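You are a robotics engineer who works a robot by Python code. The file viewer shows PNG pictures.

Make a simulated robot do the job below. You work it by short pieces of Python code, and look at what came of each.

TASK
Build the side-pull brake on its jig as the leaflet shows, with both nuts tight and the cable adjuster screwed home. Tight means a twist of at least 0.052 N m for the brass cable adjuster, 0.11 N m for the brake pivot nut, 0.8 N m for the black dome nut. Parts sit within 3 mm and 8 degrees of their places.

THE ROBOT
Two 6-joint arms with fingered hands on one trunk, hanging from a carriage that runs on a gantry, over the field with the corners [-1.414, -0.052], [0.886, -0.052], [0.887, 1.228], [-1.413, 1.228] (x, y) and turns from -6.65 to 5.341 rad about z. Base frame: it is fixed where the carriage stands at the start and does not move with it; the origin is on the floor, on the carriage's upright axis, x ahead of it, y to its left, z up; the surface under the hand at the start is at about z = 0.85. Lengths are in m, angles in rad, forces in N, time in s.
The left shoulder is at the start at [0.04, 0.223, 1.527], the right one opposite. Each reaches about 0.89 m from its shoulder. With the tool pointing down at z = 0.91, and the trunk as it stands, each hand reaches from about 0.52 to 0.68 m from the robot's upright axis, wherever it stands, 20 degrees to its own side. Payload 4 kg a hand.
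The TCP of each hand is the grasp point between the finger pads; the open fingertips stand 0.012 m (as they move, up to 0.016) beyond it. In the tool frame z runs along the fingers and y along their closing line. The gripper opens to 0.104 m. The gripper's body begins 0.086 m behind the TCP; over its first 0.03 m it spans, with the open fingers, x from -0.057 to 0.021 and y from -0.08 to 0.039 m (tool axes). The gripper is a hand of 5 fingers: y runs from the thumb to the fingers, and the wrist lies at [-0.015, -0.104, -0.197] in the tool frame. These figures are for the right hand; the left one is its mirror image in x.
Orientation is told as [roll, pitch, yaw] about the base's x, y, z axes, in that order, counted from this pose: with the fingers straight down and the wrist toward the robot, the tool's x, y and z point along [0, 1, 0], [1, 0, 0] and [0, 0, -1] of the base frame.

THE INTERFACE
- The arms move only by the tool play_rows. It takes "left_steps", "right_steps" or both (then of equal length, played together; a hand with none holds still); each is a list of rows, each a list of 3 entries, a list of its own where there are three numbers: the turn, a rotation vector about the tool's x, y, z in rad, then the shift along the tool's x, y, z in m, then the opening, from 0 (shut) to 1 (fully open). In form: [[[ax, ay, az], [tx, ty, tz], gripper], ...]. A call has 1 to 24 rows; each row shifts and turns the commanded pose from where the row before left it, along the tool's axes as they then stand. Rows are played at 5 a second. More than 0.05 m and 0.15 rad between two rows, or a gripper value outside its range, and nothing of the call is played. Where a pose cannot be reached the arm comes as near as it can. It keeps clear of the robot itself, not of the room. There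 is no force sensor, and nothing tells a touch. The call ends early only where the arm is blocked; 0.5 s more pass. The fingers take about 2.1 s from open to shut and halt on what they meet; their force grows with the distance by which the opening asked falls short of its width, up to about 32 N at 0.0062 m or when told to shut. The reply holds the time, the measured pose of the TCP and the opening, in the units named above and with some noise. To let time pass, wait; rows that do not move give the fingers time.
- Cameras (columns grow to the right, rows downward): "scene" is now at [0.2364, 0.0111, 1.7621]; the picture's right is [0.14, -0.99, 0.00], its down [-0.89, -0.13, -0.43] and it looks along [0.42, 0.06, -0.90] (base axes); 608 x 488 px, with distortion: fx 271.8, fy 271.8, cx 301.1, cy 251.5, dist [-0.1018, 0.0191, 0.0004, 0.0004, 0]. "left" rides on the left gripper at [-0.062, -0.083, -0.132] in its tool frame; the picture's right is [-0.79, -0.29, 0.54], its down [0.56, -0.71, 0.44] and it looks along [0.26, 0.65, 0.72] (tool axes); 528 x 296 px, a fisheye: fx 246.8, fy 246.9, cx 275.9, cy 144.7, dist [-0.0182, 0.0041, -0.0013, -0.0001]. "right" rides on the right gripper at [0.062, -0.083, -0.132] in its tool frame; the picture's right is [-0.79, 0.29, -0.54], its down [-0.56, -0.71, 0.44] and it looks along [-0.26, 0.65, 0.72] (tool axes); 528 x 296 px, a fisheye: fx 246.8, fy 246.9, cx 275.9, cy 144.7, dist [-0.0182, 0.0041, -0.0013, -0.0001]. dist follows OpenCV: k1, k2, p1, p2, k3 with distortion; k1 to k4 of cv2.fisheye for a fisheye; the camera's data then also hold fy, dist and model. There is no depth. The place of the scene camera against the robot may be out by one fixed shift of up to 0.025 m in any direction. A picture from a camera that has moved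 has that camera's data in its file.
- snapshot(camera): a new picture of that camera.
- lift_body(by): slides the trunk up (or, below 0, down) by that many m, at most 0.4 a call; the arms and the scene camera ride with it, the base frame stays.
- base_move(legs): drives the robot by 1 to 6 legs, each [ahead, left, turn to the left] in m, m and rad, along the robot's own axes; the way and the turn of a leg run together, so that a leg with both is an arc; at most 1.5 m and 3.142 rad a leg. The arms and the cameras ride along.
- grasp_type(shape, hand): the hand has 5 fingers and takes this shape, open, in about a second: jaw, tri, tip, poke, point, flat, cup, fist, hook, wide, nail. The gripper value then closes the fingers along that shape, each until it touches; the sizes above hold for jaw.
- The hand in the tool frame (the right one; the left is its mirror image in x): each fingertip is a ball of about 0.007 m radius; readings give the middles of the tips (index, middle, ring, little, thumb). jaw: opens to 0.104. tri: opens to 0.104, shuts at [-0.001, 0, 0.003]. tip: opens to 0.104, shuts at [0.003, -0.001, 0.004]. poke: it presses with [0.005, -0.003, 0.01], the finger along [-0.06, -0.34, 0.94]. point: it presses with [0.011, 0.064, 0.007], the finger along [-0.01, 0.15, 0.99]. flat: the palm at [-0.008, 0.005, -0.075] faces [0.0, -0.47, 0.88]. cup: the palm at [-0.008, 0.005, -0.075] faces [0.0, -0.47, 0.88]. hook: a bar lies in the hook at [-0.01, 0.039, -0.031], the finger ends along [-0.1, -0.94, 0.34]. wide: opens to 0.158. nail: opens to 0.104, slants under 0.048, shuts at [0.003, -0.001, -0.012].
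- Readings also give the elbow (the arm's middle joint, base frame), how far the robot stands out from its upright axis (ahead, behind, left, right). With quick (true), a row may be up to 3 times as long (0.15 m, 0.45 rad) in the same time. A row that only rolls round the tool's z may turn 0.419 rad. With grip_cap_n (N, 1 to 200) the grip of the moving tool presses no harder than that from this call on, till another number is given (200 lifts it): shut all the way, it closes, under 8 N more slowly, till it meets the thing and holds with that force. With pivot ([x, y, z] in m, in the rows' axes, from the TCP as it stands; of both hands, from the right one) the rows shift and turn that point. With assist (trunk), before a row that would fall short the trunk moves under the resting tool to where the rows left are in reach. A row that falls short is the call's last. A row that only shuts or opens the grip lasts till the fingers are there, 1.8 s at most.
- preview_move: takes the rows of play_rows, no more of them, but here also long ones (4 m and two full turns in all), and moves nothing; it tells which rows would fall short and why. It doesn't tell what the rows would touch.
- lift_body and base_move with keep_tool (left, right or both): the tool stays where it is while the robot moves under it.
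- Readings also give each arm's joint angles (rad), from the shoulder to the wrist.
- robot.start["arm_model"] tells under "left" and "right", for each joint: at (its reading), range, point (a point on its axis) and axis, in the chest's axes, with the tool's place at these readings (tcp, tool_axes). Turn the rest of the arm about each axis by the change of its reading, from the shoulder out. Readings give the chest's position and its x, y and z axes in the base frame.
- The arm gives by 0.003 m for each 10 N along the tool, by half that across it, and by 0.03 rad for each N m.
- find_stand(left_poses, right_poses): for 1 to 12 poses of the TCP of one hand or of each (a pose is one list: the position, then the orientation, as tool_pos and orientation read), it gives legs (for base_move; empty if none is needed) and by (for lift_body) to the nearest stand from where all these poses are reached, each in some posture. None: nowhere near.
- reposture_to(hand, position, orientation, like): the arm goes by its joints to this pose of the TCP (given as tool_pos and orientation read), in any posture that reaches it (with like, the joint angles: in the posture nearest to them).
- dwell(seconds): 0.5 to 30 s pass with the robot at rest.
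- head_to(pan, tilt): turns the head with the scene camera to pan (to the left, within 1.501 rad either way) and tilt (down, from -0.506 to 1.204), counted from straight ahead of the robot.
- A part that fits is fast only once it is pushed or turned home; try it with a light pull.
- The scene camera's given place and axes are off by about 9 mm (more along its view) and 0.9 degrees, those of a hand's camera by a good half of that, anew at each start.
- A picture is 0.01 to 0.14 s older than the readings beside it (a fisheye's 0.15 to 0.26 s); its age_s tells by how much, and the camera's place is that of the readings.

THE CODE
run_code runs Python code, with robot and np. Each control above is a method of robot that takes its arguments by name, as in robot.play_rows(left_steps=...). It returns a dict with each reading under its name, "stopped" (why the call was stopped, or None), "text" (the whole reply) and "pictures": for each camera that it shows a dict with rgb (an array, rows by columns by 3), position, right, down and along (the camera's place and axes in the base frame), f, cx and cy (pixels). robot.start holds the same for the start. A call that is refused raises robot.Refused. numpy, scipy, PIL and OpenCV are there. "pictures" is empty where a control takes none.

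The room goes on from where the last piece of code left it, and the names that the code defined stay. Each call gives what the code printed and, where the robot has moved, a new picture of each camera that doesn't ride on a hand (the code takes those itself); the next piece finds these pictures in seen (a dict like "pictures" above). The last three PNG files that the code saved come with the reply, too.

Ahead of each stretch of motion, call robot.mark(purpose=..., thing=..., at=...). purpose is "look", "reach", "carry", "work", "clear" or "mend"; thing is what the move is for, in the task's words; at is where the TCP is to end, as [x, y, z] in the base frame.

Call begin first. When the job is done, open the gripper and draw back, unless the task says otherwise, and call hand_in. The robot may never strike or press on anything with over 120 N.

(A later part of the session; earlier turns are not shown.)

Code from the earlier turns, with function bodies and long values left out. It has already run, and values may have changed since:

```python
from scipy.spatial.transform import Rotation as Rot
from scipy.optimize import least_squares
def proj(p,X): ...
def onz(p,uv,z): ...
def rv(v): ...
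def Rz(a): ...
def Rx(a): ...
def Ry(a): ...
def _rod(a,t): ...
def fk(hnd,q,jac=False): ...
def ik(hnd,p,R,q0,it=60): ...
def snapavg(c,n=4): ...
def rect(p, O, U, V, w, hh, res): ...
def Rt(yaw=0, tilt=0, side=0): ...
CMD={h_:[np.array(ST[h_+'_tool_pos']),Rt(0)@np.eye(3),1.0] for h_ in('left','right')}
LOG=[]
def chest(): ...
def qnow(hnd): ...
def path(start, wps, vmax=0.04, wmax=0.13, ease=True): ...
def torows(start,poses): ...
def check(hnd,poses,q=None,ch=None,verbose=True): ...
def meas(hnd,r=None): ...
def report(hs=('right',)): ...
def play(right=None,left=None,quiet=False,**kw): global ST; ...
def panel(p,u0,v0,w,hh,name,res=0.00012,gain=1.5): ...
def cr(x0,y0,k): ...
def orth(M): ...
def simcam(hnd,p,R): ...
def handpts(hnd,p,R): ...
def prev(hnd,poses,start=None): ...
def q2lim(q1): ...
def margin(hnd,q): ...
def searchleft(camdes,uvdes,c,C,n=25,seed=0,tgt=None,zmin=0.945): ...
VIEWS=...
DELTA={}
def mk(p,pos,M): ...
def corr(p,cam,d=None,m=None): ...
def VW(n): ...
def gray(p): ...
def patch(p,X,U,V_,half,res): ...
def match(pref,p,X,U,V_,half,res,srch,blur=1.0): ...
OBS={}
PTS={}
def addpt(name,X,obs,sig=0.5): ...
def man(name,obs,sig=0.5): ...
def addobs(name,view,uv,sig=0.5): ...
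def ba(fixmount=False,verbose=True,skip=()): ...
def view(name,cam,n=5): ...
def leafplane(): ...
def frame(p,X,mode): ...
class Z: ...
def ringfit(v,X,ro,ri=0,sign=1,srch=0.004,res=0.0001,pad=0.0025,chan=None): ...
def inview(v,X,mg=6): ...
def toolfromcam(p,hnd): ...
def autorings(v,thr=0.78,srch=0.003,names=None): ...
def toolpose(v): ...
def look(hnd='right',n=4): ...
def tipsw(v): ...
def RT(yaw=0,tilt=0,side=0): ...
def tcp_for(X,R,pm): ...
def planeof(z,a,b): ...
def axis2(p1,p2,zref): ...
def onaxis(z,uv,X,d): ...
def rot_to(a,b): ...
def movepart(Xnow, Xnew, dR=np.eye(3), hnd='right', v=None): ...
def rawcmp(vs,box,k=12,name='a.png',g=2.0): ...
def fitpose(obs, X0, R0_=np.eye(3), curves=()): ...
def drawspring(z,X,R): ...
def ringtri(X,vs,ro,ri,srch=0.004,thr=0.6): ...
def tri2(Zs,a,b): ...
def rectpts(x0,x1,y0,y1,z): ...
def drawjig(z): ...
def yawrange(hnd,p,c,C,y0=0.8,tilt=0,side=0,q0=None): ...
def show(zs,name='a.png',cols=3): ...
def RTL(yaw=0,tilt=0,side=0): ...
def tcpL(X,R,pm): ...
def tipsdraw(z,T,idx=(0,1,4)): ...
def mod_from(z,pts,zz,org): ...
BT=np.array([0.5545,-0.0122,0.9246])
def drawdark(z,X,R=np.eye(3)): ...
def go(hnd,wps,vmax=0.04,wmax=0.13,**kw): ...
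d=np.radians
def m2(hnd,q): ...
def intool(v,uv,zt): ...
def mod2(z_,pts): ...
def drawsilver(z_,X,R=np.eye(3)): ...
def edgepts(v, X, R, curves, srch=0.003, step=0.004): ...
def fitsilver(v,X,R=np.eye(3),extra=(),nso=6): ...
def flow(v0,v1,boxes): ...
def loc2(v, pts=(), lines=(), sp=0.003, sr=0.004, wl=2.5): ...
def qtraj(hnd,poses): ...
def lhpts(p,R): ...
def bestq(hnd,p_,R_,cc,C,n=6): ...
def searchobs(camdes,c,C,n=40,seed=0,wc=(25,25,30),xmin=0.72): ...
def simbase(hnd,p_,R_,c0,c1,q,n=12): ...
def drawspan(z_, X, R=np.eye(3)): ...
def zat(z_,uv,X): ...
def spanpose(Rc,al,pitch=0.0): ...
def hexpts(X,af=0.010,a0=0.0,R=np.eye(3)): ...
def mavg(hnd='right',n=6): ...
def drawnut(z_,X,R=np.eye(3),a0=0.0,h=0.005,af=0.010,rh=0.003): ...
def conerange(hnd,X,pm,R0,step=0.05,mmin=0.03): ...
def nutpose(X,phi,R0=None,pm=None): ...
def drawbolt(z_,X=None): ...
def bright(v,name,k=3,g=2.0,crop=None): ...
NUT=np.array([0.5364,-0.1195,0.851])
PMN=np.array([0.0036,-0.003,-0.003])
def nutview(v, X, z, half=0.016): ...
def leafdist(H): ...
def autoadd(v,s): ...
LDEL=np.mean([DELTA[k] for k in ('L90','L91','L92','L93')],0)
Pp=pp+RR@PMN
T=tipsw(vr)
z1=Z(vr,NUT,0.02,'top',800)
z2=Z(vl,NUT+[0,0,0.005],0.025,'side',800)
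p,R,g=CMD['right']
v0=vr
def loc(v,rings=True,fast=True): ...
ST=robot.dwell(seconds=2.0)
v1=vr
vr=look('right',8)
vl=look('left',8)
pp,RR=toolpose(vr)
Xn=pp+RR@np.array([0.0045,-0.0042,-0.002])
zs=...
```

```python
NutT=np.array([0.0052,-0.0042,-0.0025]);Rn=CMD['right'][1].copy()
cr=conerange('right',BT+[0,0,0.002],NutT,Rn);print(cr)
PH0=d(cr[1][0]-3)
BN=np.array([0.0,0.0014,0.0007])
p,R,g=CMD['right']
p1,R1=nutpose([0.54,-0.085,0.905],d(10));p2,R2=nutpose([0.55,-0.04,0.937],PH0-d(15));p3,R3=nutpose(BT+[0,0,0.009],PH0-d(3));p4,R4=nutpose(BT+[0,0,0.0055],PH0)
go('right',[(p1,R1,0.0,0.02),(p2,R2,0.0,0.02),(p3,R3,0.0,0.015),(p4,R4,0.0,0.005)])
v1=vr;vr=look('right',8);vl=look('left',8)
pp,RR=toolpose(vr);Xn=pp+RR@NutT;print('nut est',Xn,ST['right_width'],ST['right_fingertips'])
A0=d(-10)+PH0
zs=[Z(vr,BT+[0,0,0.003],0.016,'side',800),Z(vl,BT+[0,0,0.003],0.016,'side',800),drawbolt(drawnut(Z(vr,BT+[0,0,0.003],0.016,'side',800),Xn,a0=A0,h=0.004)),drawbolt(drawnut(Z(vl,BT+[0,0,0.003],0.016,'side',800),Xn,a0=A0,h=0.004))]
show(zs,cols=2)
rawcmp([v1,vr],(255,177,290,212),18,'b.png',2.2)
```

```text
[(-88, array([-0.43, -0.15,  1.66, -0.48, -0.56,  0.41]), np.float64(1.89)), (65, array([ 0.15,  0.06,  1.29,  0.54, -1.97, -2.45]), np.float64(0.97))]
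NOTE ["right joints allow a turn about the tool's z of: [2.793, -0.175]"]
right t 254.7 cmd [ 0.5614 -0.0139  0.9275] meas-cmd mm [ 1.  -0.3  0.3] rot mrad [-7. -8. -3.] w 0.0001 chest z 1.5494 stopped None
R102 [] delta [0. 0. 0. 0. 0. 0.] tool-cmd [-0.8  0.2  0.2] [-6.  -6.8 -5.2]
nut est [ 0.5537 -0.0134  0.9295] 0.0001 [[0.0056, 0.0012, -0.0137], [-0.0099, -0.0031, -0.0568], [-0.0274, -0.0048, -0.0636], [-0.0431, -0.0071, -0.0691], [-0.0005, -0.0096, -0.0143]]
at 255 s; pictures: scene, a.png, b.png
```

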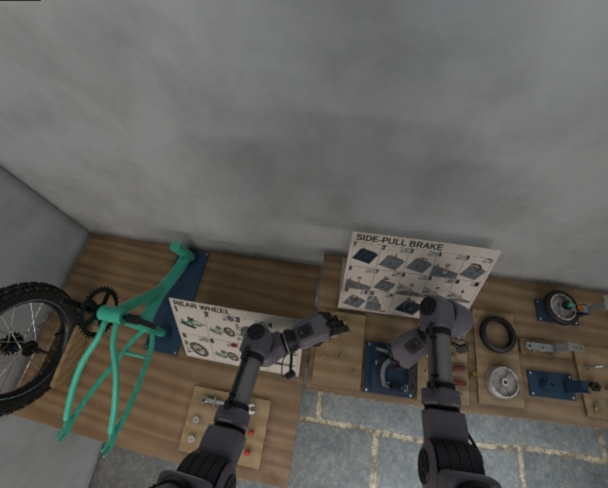

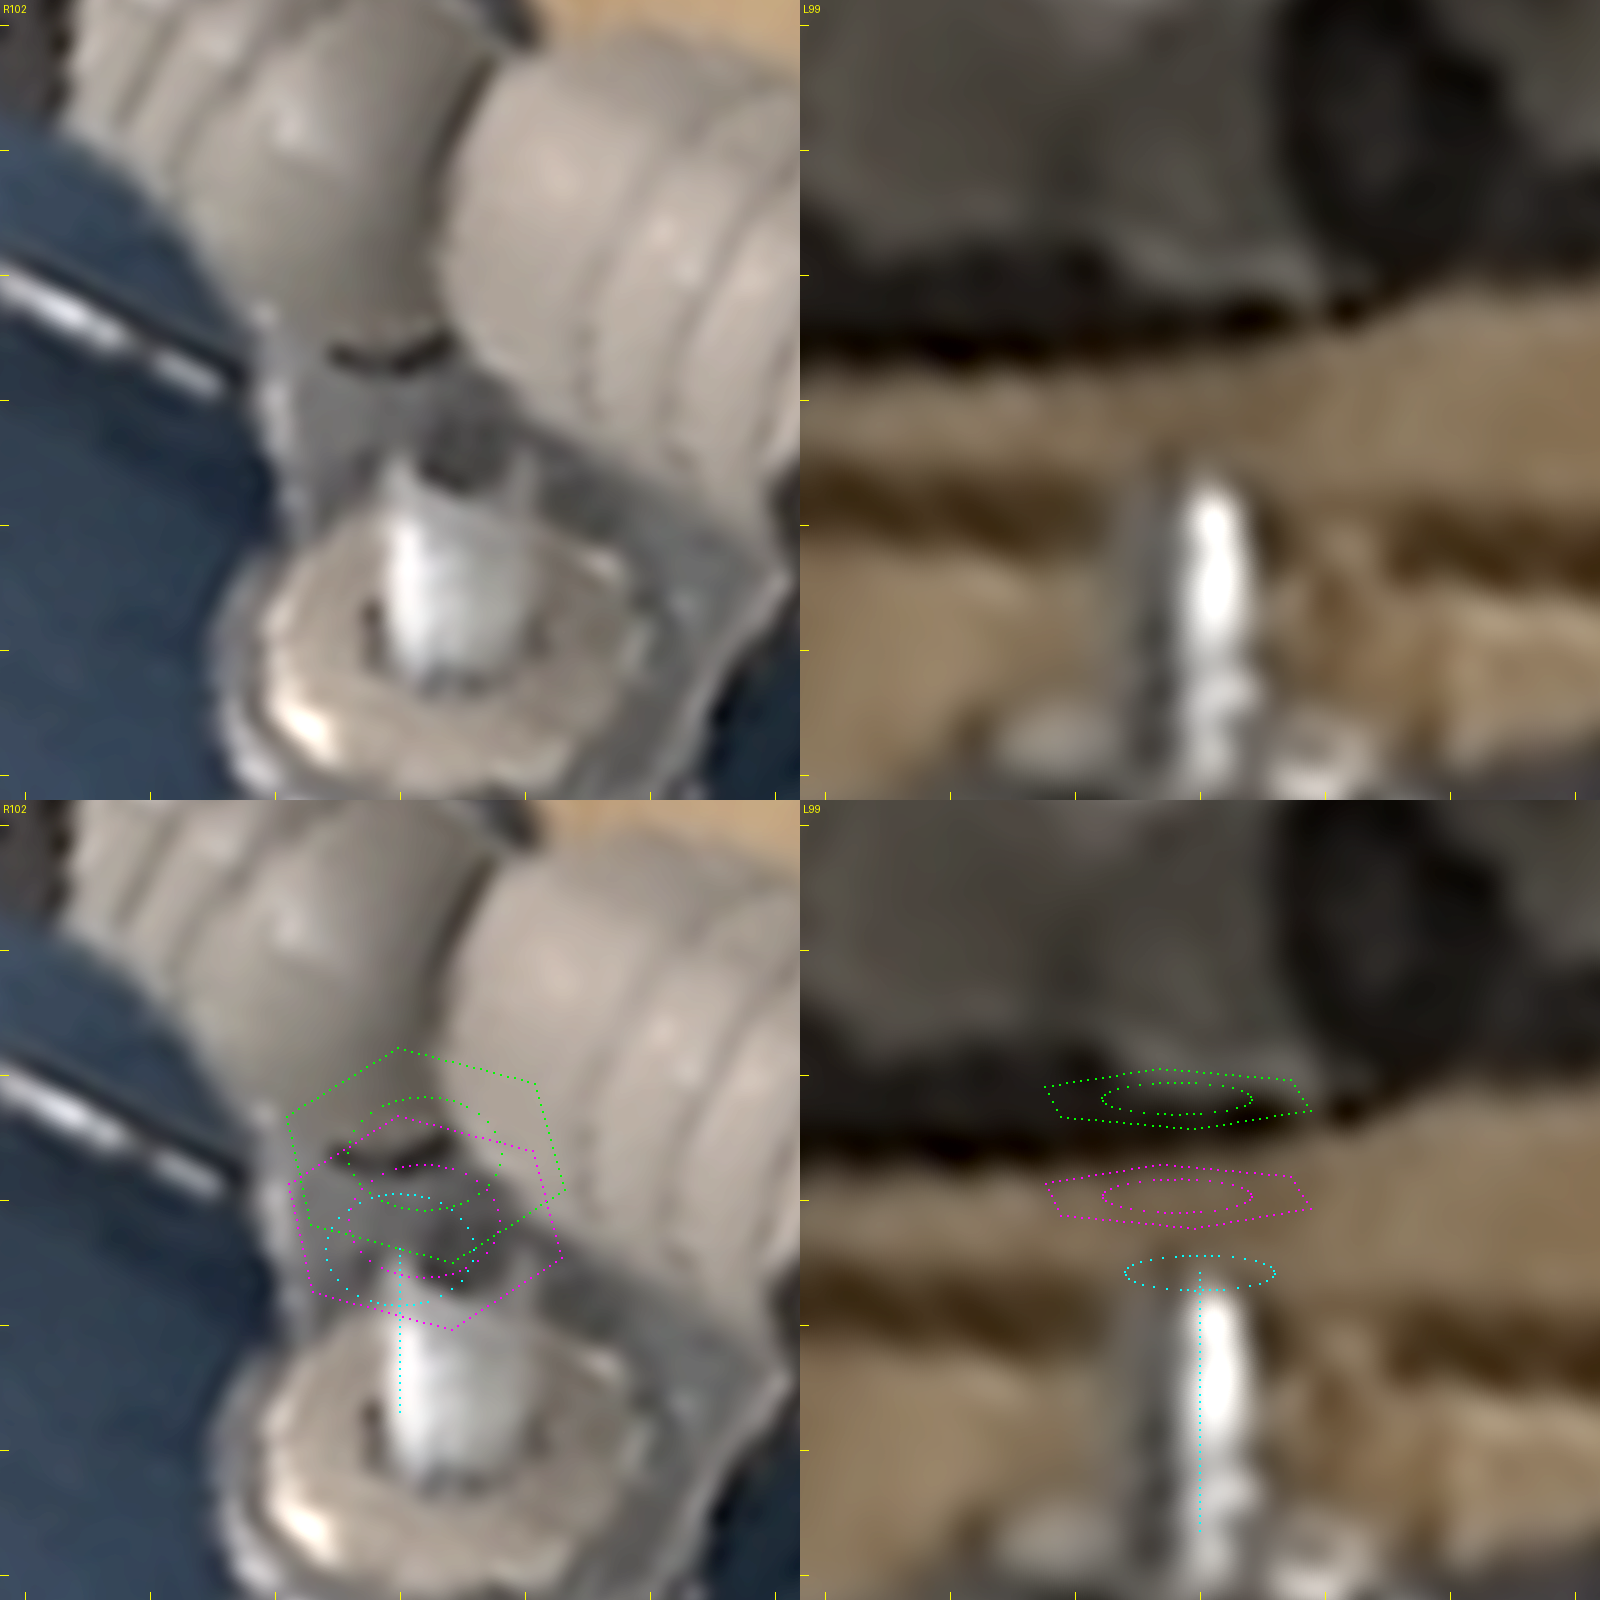

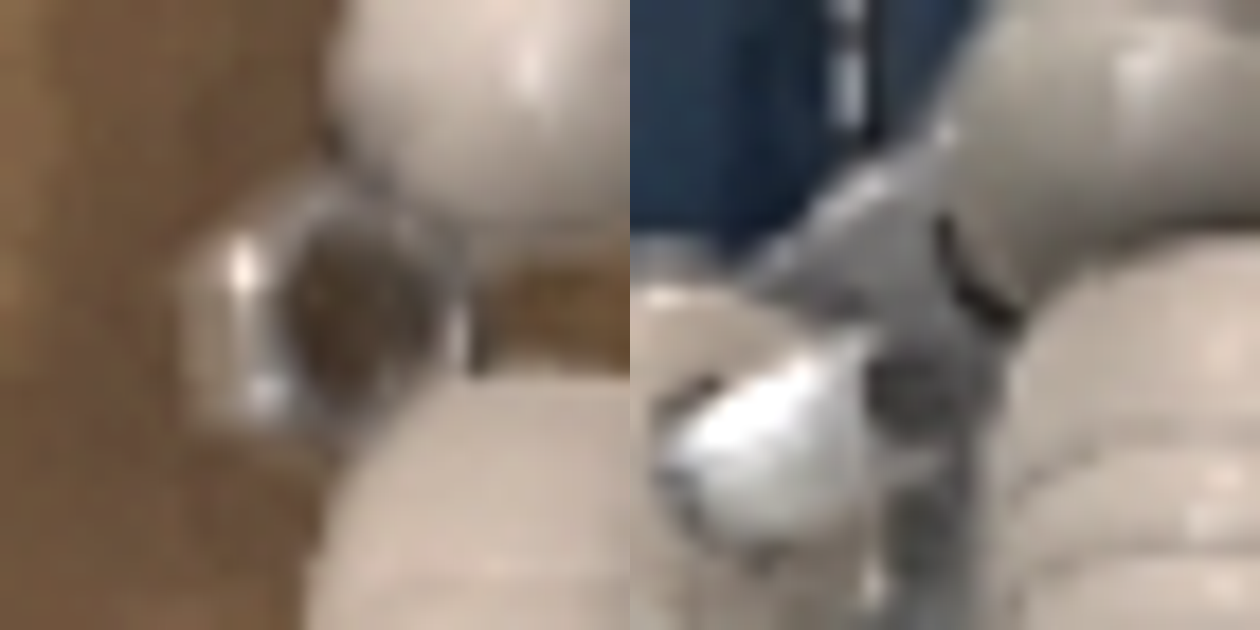

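```python
ST=robot.dwell(seconds=1.0)
vr=look('right',6);vl=look('left',8);view('S21','scene',8)
bright(vr,'a.png',3.5);bright(vl,'b.png',8,2.2,(300,110,528,280))
show([Z('S21',[0.56,-0.03,0.86],0.2,'top',900)],'c.png')
```

```text
R103 ['scr_br', 'scr_fr'] delta [ 1.   0.5  0.4 -0.4  0.9 -0.4] tool-cmd [-1.4  1.5 -0.3] [-3.5 -4.3 -7.3]
at 256 s; pictures: scene, a.png, b.png, c.png
```

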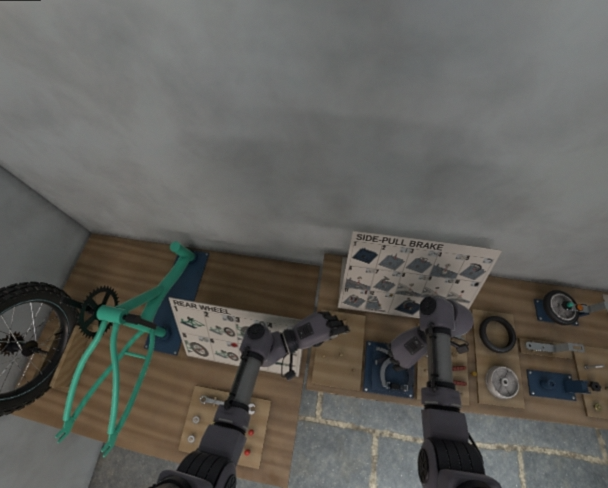

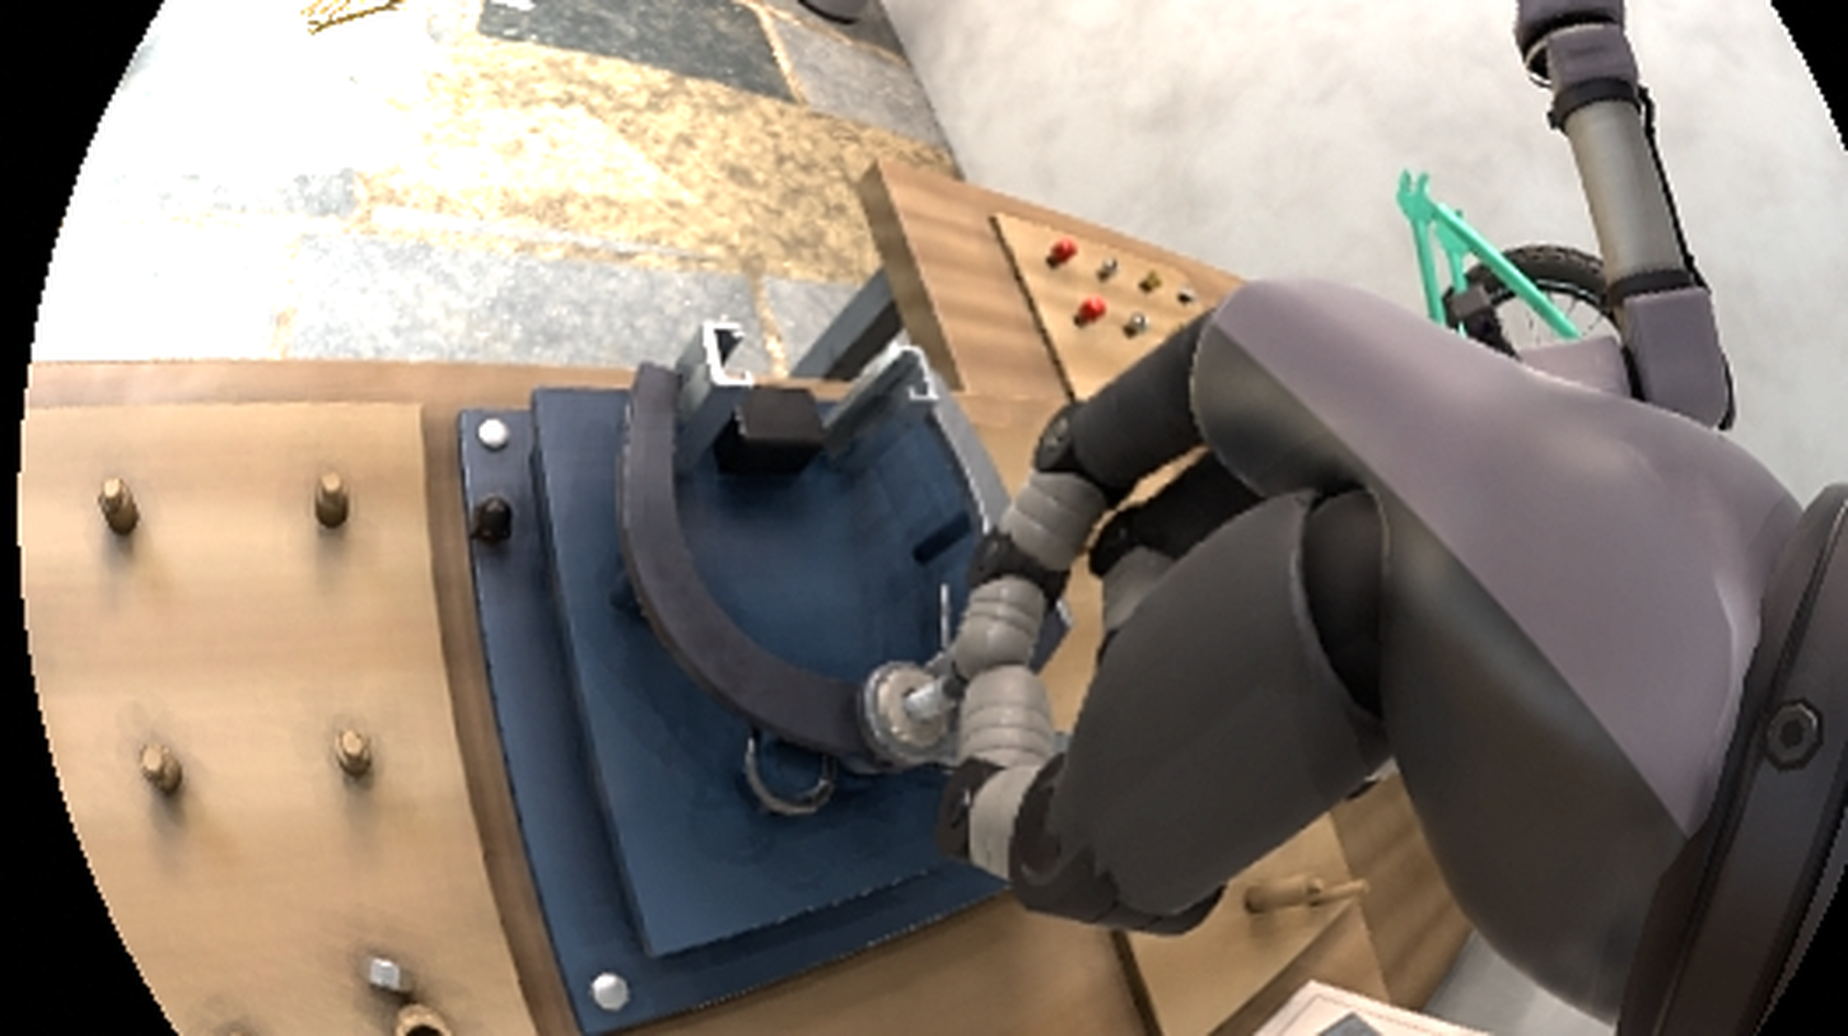

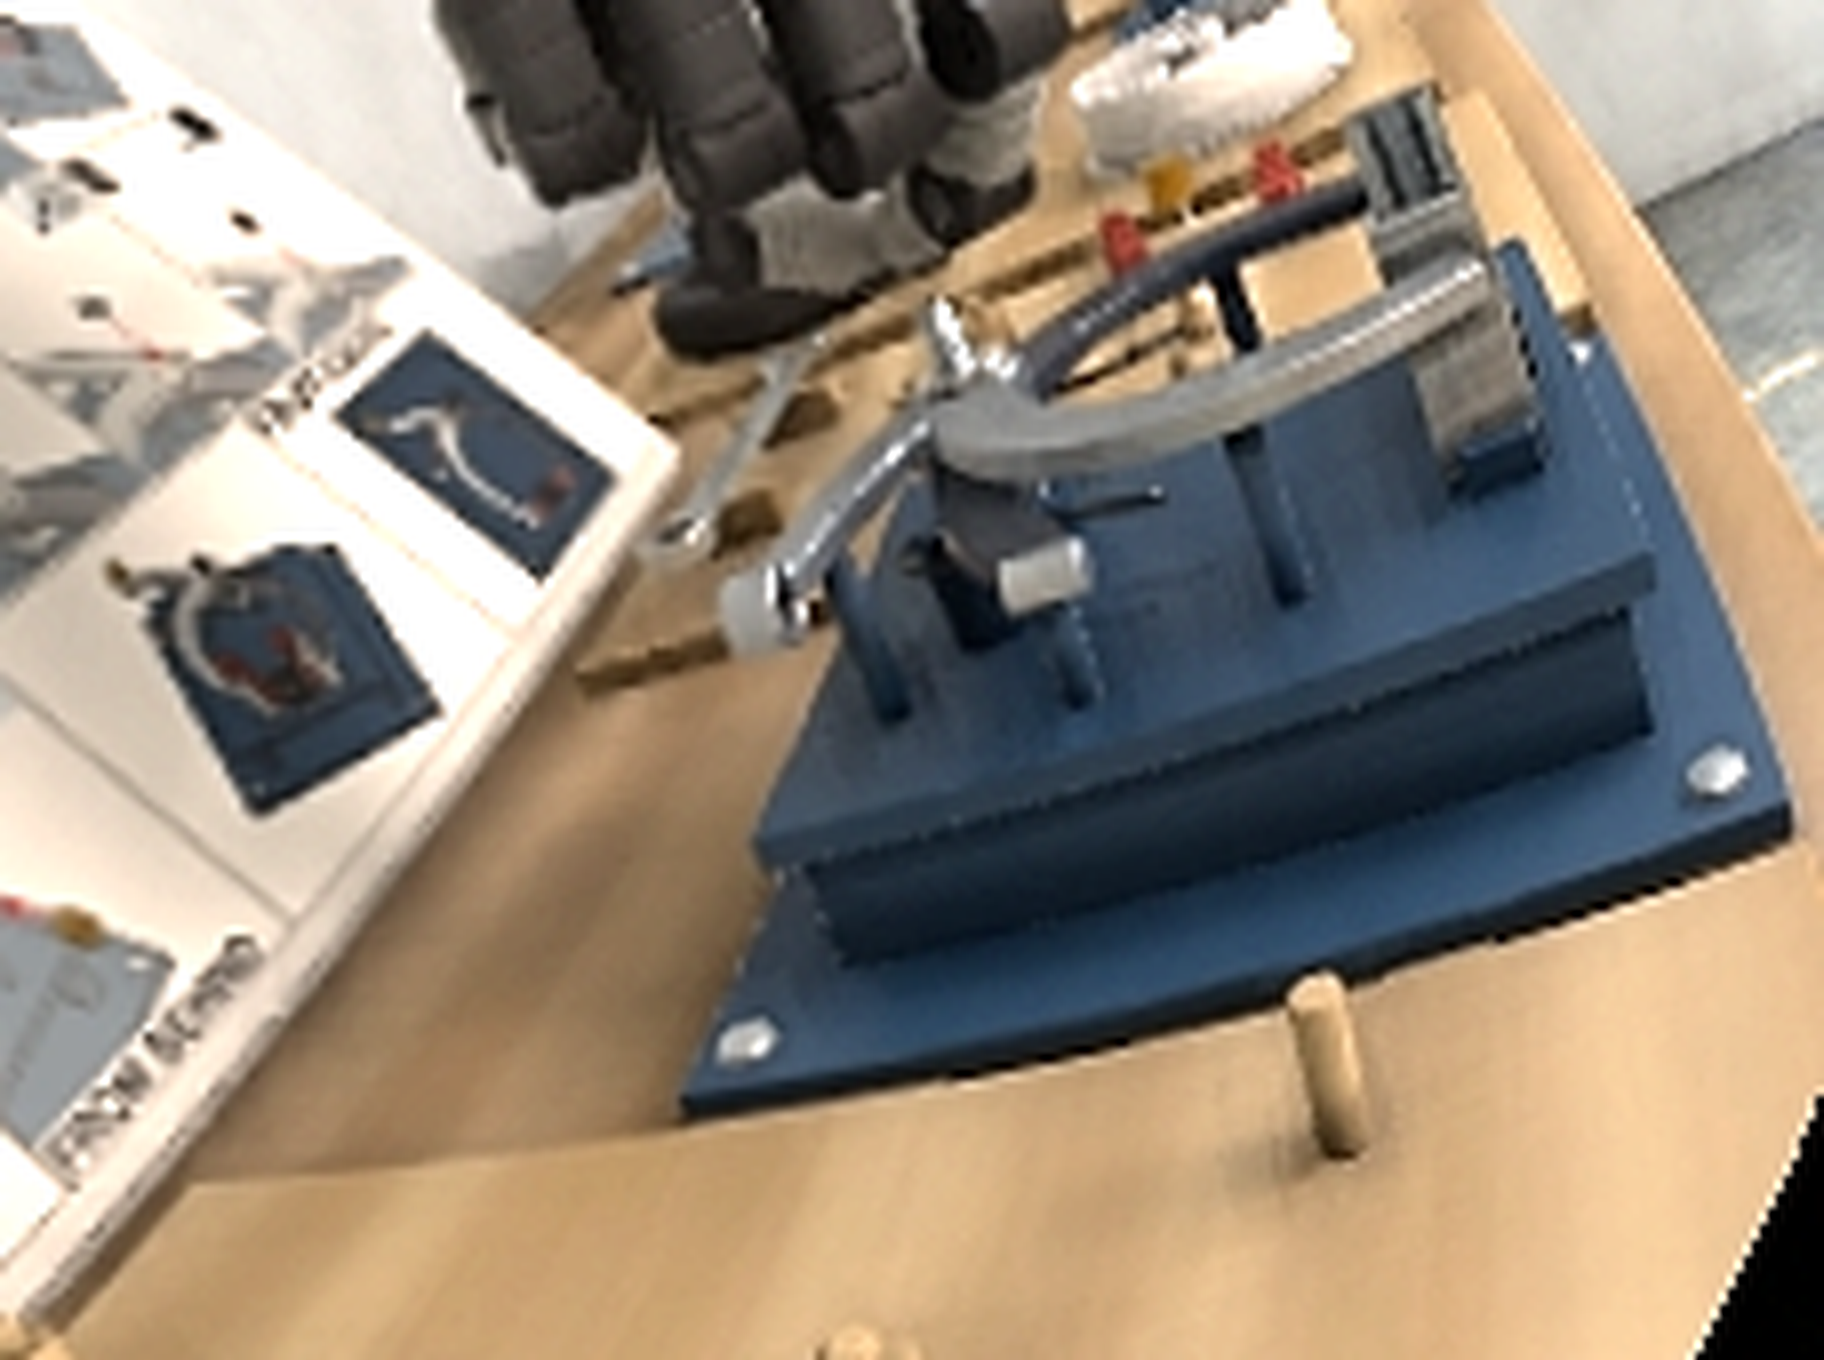

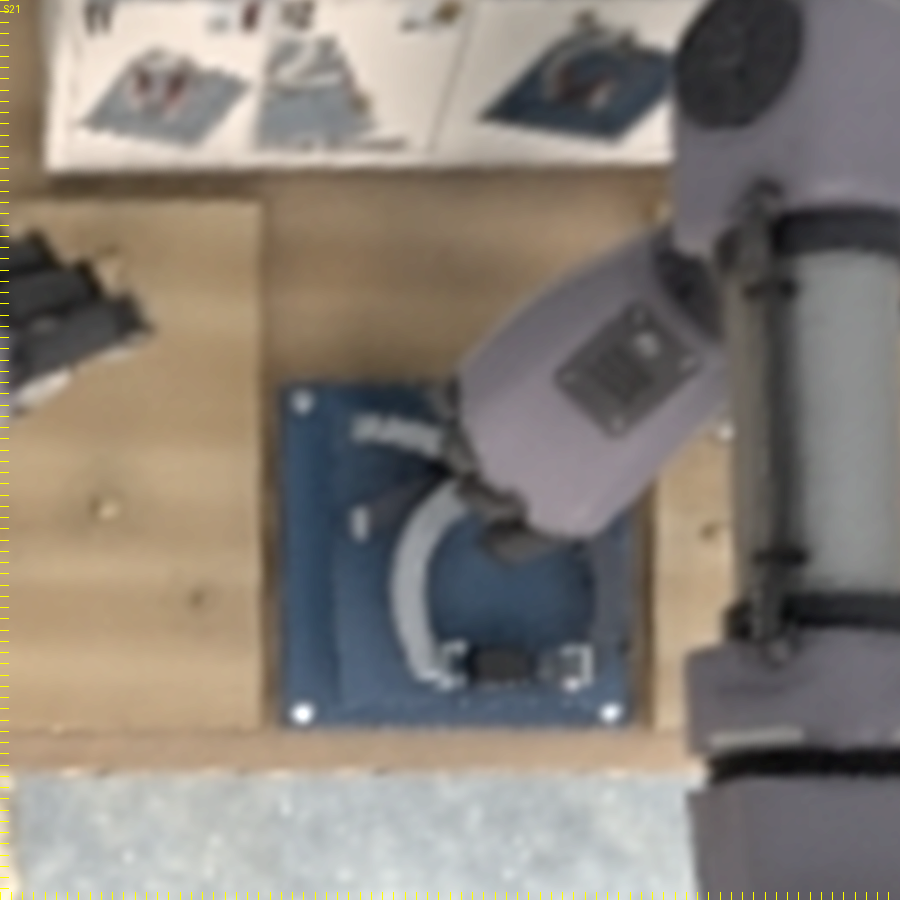

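```python
X=onz(VW(vr),(383/3.5,975/3.5),0.8596);print(X,VW(vr)['position'])
zs=[Z(vr,X,0.02,'side',650),Z(vr,[0.449,0.006,0.862],0.012,'side',650),Z(vr,[0.404,0.006,0.862],0.012,'side',650),Z('R74',[0.449,0.006,0.862],0.012,'side',650),Z('R74',[0.404,0.006,0.862],0.012,'side',650),Z('R87',[0.43,-0.052,0.865],0.035,'side',650)]
show(zs);bright('R74','b.png',3.5,1.6)
```

```text
[ 0.4452 -0.0403  0.8596] [ 0.4478 -0.0329  1.0494]
at 256 s; pictures: a.png, b.png
```

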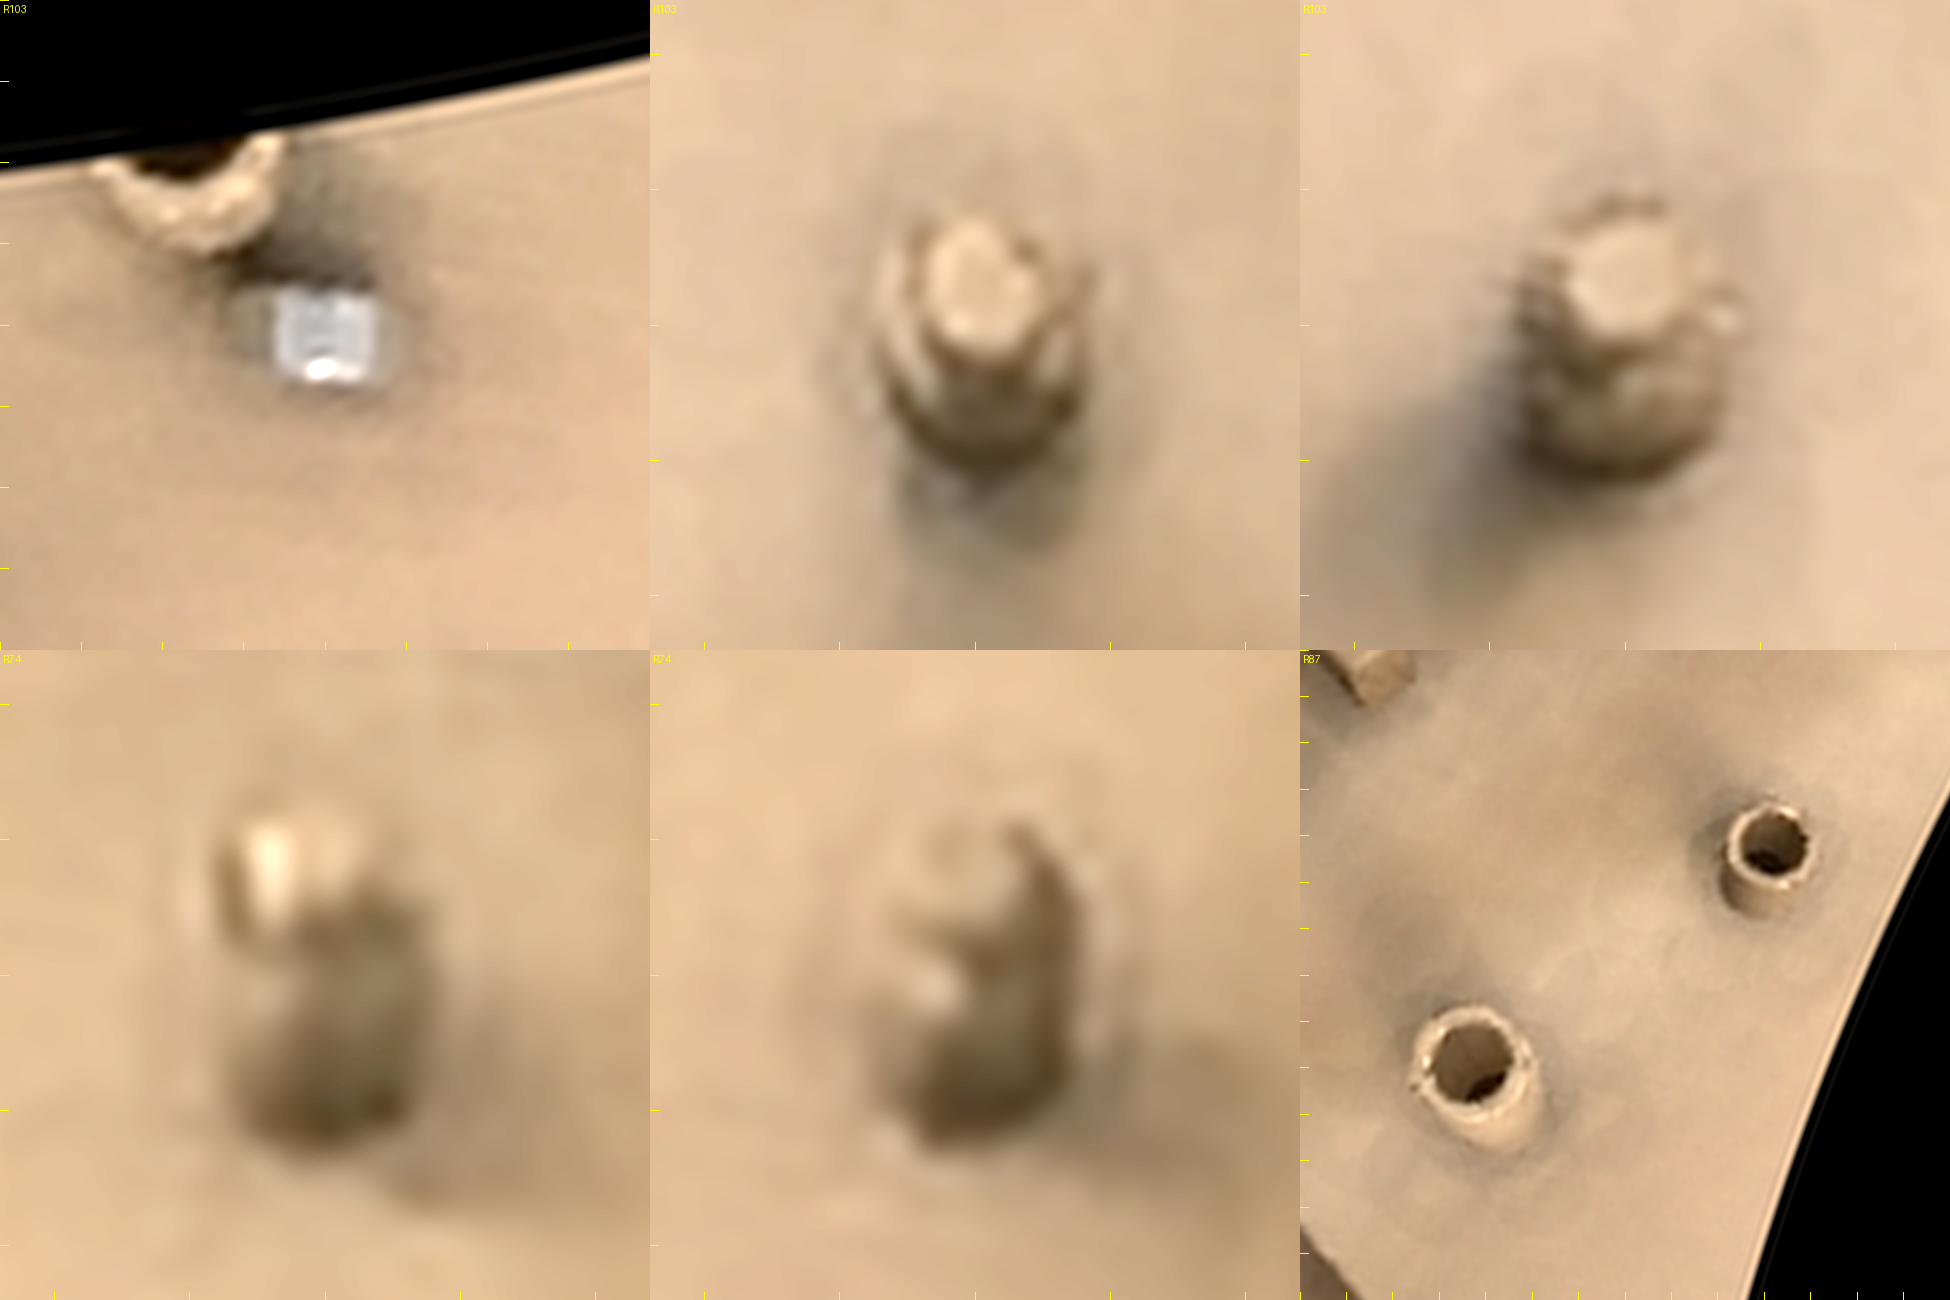

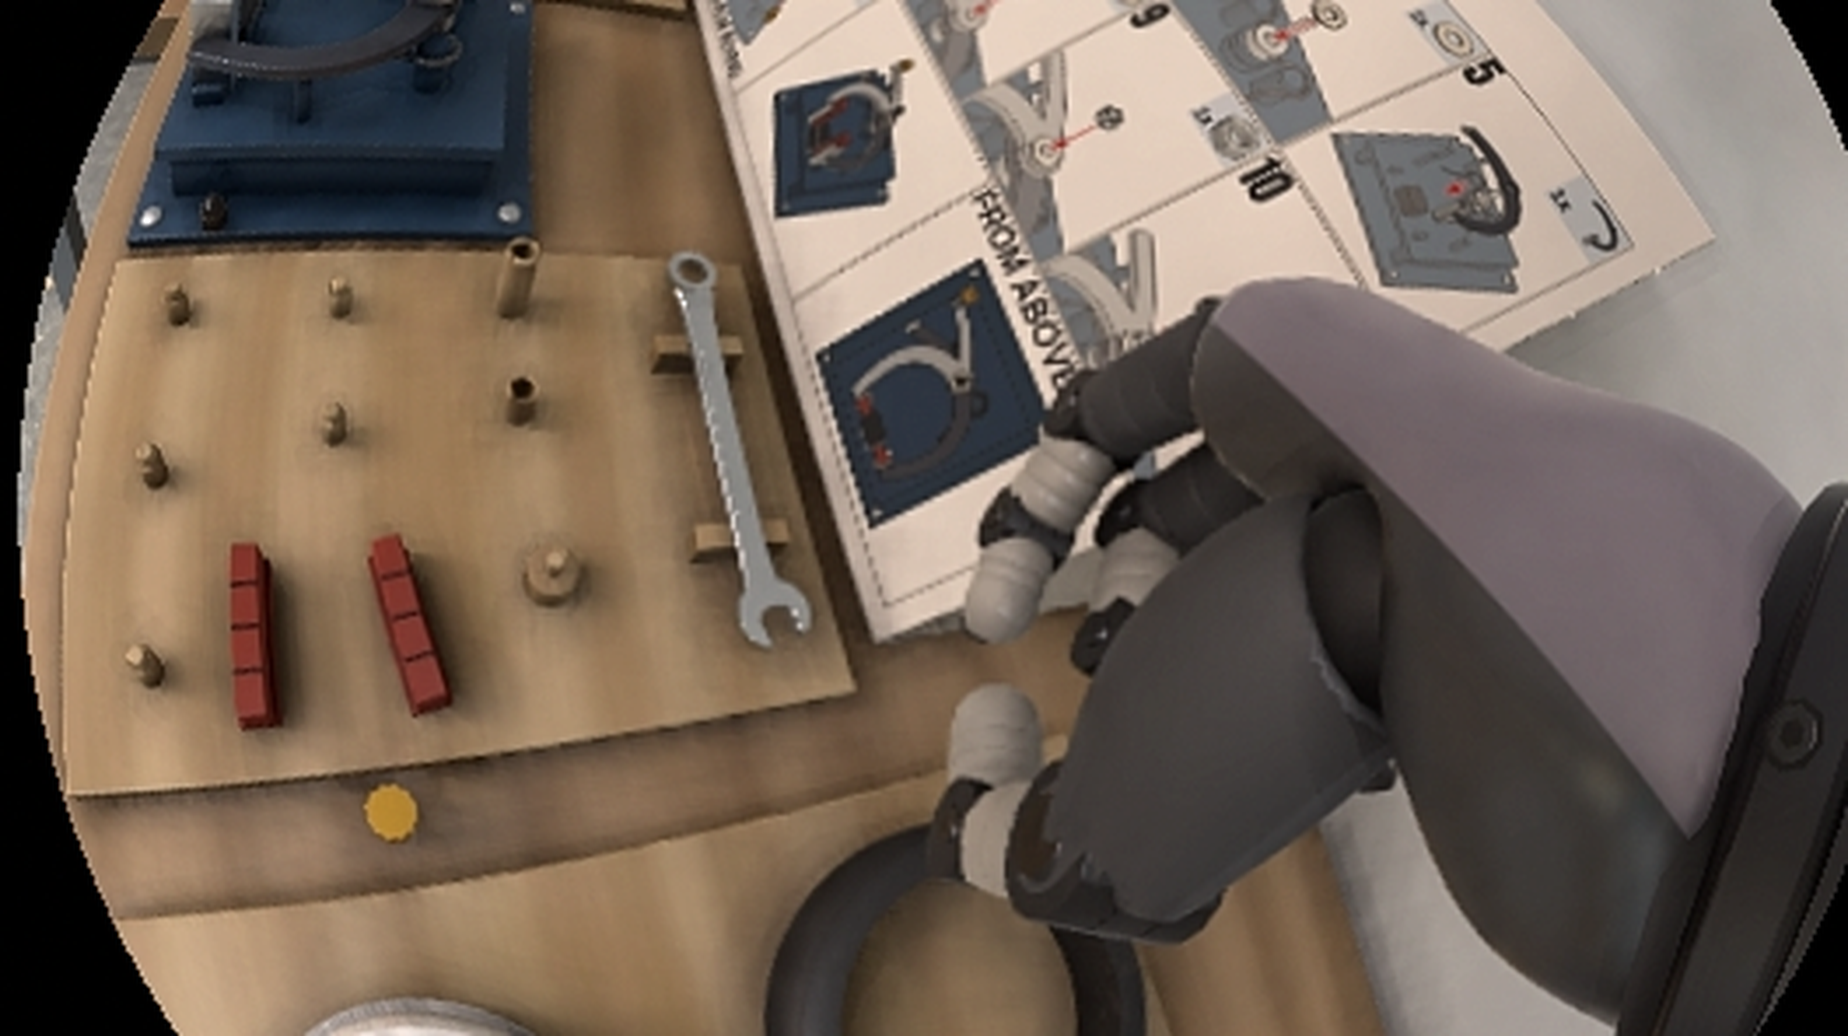

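```python
last=None
for i,(k,p_,R_,s) in enumerate(LOG):
    sh=s.get(k+'_shape')
    if sh in('poke','point','hook') or (k,sh)!=last:
        print(i,k,sh,s['time_s'],p_.round(4),'z',R_[:,2].round(2),'y',R_[:,1].round(2),np.round(s[k+'_fingertips'][0],4),((np.array(s[k+'_tool_pos'])-p_)*1000).round(1))
    last=(k,sh)
print([(v,np.round(VIEWS[v][1]['tips'][0],3).tolist()) for v in VIEWS if 'tips' in VIEWS[v][1] and VIEWS[v][1]['tips'][1][2]<-0.03 and VIEWS[v][1]['tips'][0][2]>-0.005][:40])
```

```text
0 right tip 8.0 [ 0.575 -0.135  0.965] z [ 0.   -0.22 -0.98] y [ 0.   -0.98  0.22] [0.0069 0.0179 0.0036] [ 0.4  1.1 -0.1]
3 left jaw 12.1 [ 0.7159 -0.0636  1.0359] z [-0.59 -0.5  -0.64] y [-0.4  -0.51  0.76] [-0.0058  0.0111  0.0025] [-1.  -0.5  0.5]
4 right tip 14.9 [ 0.4476 -0.0559  0.9146] z [ 0. -0. -1.] y [ 0.57 -0.82  0.  ] [0.0076 0.015  0.0044] [-1.1 -0.7 -0.2]
7 right tri 21.4 [ 0.452  -0.0516  0.9138] z [ 0. -0. -1.] y [ 0.57 -0.82  0.  ] [0.0064 0.0135 0.004 ] [-0.2  0.3 -1. ]
20 right nail 42.7 [0.505 0.005 0.935] z [-0. -0. -1.] y [ 1.   -0.05 -0.  ] [ 0.0078  0.0188 -0.0117] [-1.3  0.2 -0.2]
43 left jaw 84.9 [ 0.718 -0.008  0.96 ] z [ 0. -0. -1.] y [ 0. -1.  0.] [-0.0079  0.0235  0.0041] [ 1.5 -0.1  0.5]
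44 left tri 97.4 [ 0.7196 -0.0051  0.9007] z [ 0. -0. -1.] y [ 0.05 -1.    0.  ] [-0.0074  0.0204  0.0041] [-0.1  1.  -0. ]
58 left nail 122.1 [ 0.5675 -0.0872  0.8572] z [ 0. -0. -1.] y [-1.  0. -0.] [-0.008   0.0181 -0.0117] [0.4 0.2 1.2]
66 left tri 137.7 [ 0.764  -0.0704  0.9144] z [ 0.04 -0.   -1.  ] y [ 1.   -0.04  0.04] [-0.0075  0.0201  0.0042] [1.2 1.7 2.4]
76 left point 155.7 [0.6509 0.0872 0.859 ] z [-0.41 -0.05 -0.91] y [-0.11 -0.99  0.11] [-0.0108  0.0632  0.0003] [0.3 1.  2.5]
77 left point 156.9 [0.6451 0.085  0.8472] z [-0.41 -0.05 -0.91] y [-0.11 -0.99  0.11] [-0.0126  0.0646 -0.0005] [ 0.6 -0.2  3.7]
78 left point 158.4 [0.6531 0.085  0.8475] z [-0.41 -0.05 -0.91] y [-0.11 -0.99  0.11] [-0.0119  0.0635 -0.0001] [-0.4 -1.   3. ]
79 left point 160.3 [0.6528 0.0328 0.9061] z [-0.08 -0.   -1.  ] y [ 0.1  -0.99 -0.01] [-0.0115  0.0625  0.    ] [0.5 0.6 1.7]
80 left nail 165.6 [0.6402 0.0256 0.8584] z [-0.03 -0.   -1.  ] y [ 0.1  -0.99 -0.  ] [-0.0076  0.0191 -0.0118] [-0.4  0.4  0.2]
87 right nail 182.8 [ 0.285 -0.115  0.955] z [-0. -0. -1.] y [ 0.75 -0.67  0.  ] [ 0.0078  0.0116 -0.0123] [-1.   3.3 -2.5]
88 left nail 182.8 [ 0.7298 -0.0589  0.9765] z [-0.73 -0.31 -0.61] y [-0.5  -0.37  0.78] [-0.0072  0.016  -0.0123] [ 1.5 -0.4  1.8]
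89 right tri 196.2 [ 0.3904 -0.1137  0.8947] z [-0.   -0.05 -1.  ] y [ 0.   -1.    0.05] [0.0075 0.0172 0.0037] [ 0.1 -1.3  0.7]
106 right nail 227.1 [ 0.588 -0.092  0.915] z [-0.    0.2  -0.98] y [ 0.99 -0.1  -0.02] [ 0.0094  0.0289 -0.0097] [ 1.8 -1.1  0.6]
[('R2', [0.007, 0.018, 0.004]), ('R3', [0.007, 0.02, 0.004]), ('R4', [0.006, 0.017, 0.004]), ('R5', [0.006, 0.017, 0.004]), ('R6', [0.008, 0.015, 0.004]), ('R7', [0.005, 0.005, 0.004]), ('L62', [-0.011, 0.063, 0.0]), ('L63', [-0.013, 0.065, -0.0]), ('L64', [-0.012, 0.064, -0.0]), ('L65', [-0.012, 0.062, 0.0])]
at 256 s; pictures: none, as the robot has not moved
```

```python
robot.mark(purpose='mend',thing='brake pivot nut',at=[0.435,0.024,0.861])
p,R,g=CMD['right']
NE=np.array([0.4452,-0.0403,0.8646])
Rp=RT(d(5),d(8));IB=np.array([0.0112,0.063,0.0])
def ballpose(X,R=None,ib=None,b=(0,0,0.0005)):
    R=Rp if R is None else R;return np.array(X)-R@(IB if ib is None else ib)-np.array(b)
wps=[(p+[-0.005,0,0.02],R,0.1,0.02),([0.48,0.0,0.95],RT(d(70),d(4)),0.2)]
go('right',wps)
ST=robot.grasp_type(shape='point',hand='right');CMD['right'][2]=1.0
T=np.array(ST['right_fingertips']);print(T)
pb=ballpose(NE+[-0.0011,0.0014,0.007+0.007])
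print(pb,(pb+T@Rp.T).round(3))
wps=[(pb+[0.005,0.003,0.03],Rp,1.0),(pb,Rp,1.0,0.012)]
ps=path(CMD['right'],wps);check('right',ps)
```

```text
NOTE ["right joints allow a turn about the tool's z of: [3.84, -1.222]"]
right t 258.6 cmd [0.48 0.   0.95] meas-cmd mm [ 1.9  0.8 -1.1] rot mrad [-2. -2. -5.] w 0.0205 chest z 1.5494 stopped None
[[ 0.0125  0.0666 -0.0023]
 [-0.0093 -0.0079 -0.0525]
 [-0.026  -0.0101 -0.0597]
 [-0.0419 -0.0122 -0.06  ]
 [ 0.0194  0.0343 -0.0281]]
[0.4273 0.0222 0.8692] [[ 0.446 -0.042  0.881]
 [ 0.417  0.037  0.92 ]
 [ 0.4    0.038  0.927]
 [ 0.384  0.039  0.927]
 [ 0.449 -0.006  0.902]]
check right n 12 err 0.0000 margin 0.49 jump 0.23 q [-0.48  0.3   1.52  0.58 -0.27 -0.34]
at 260 s; pictures: scene
```

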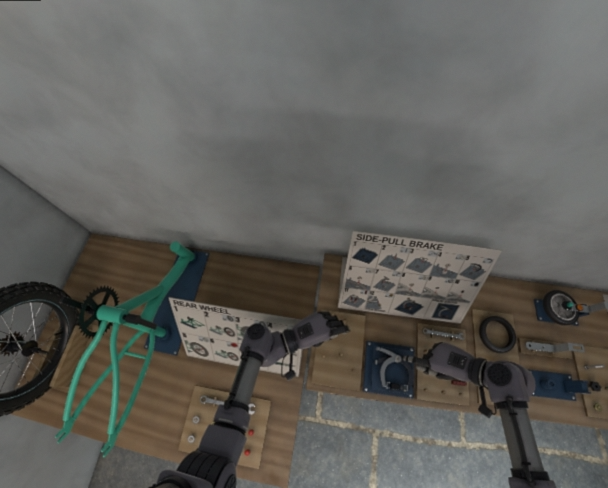

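```python
vr=look('right',4);bright(vr,'a.png',3,1.6);bright('L63','b.png',3,1.6)
print(VIEWS['L63'][1]['tips'],[ (s['left_width']) for k,p_,R_,s in LOG[76:80]])
```

```text
R104 ['scr_br', 'scr_fl'] delta [ 1.   0.4 -0.  -0.1  0.4 -0.4] tool-cmd [-0.2  1.5 -0.1] [-1.9 -2.1 -4.6]
[[-0.0126  0.0646 -0.0005]
 [ 0.0107 -0.0072 -0.0582]
 [ 0.0253 -0.0106 -0.0632]
 [ 0.0416 -0.0112 -0.0669]
 [-0.0187  0.0311 -0.0263]] [0.0, 0.0, 0.0, 0.0961]
at 260 s; pictures: a.png, b.png
```

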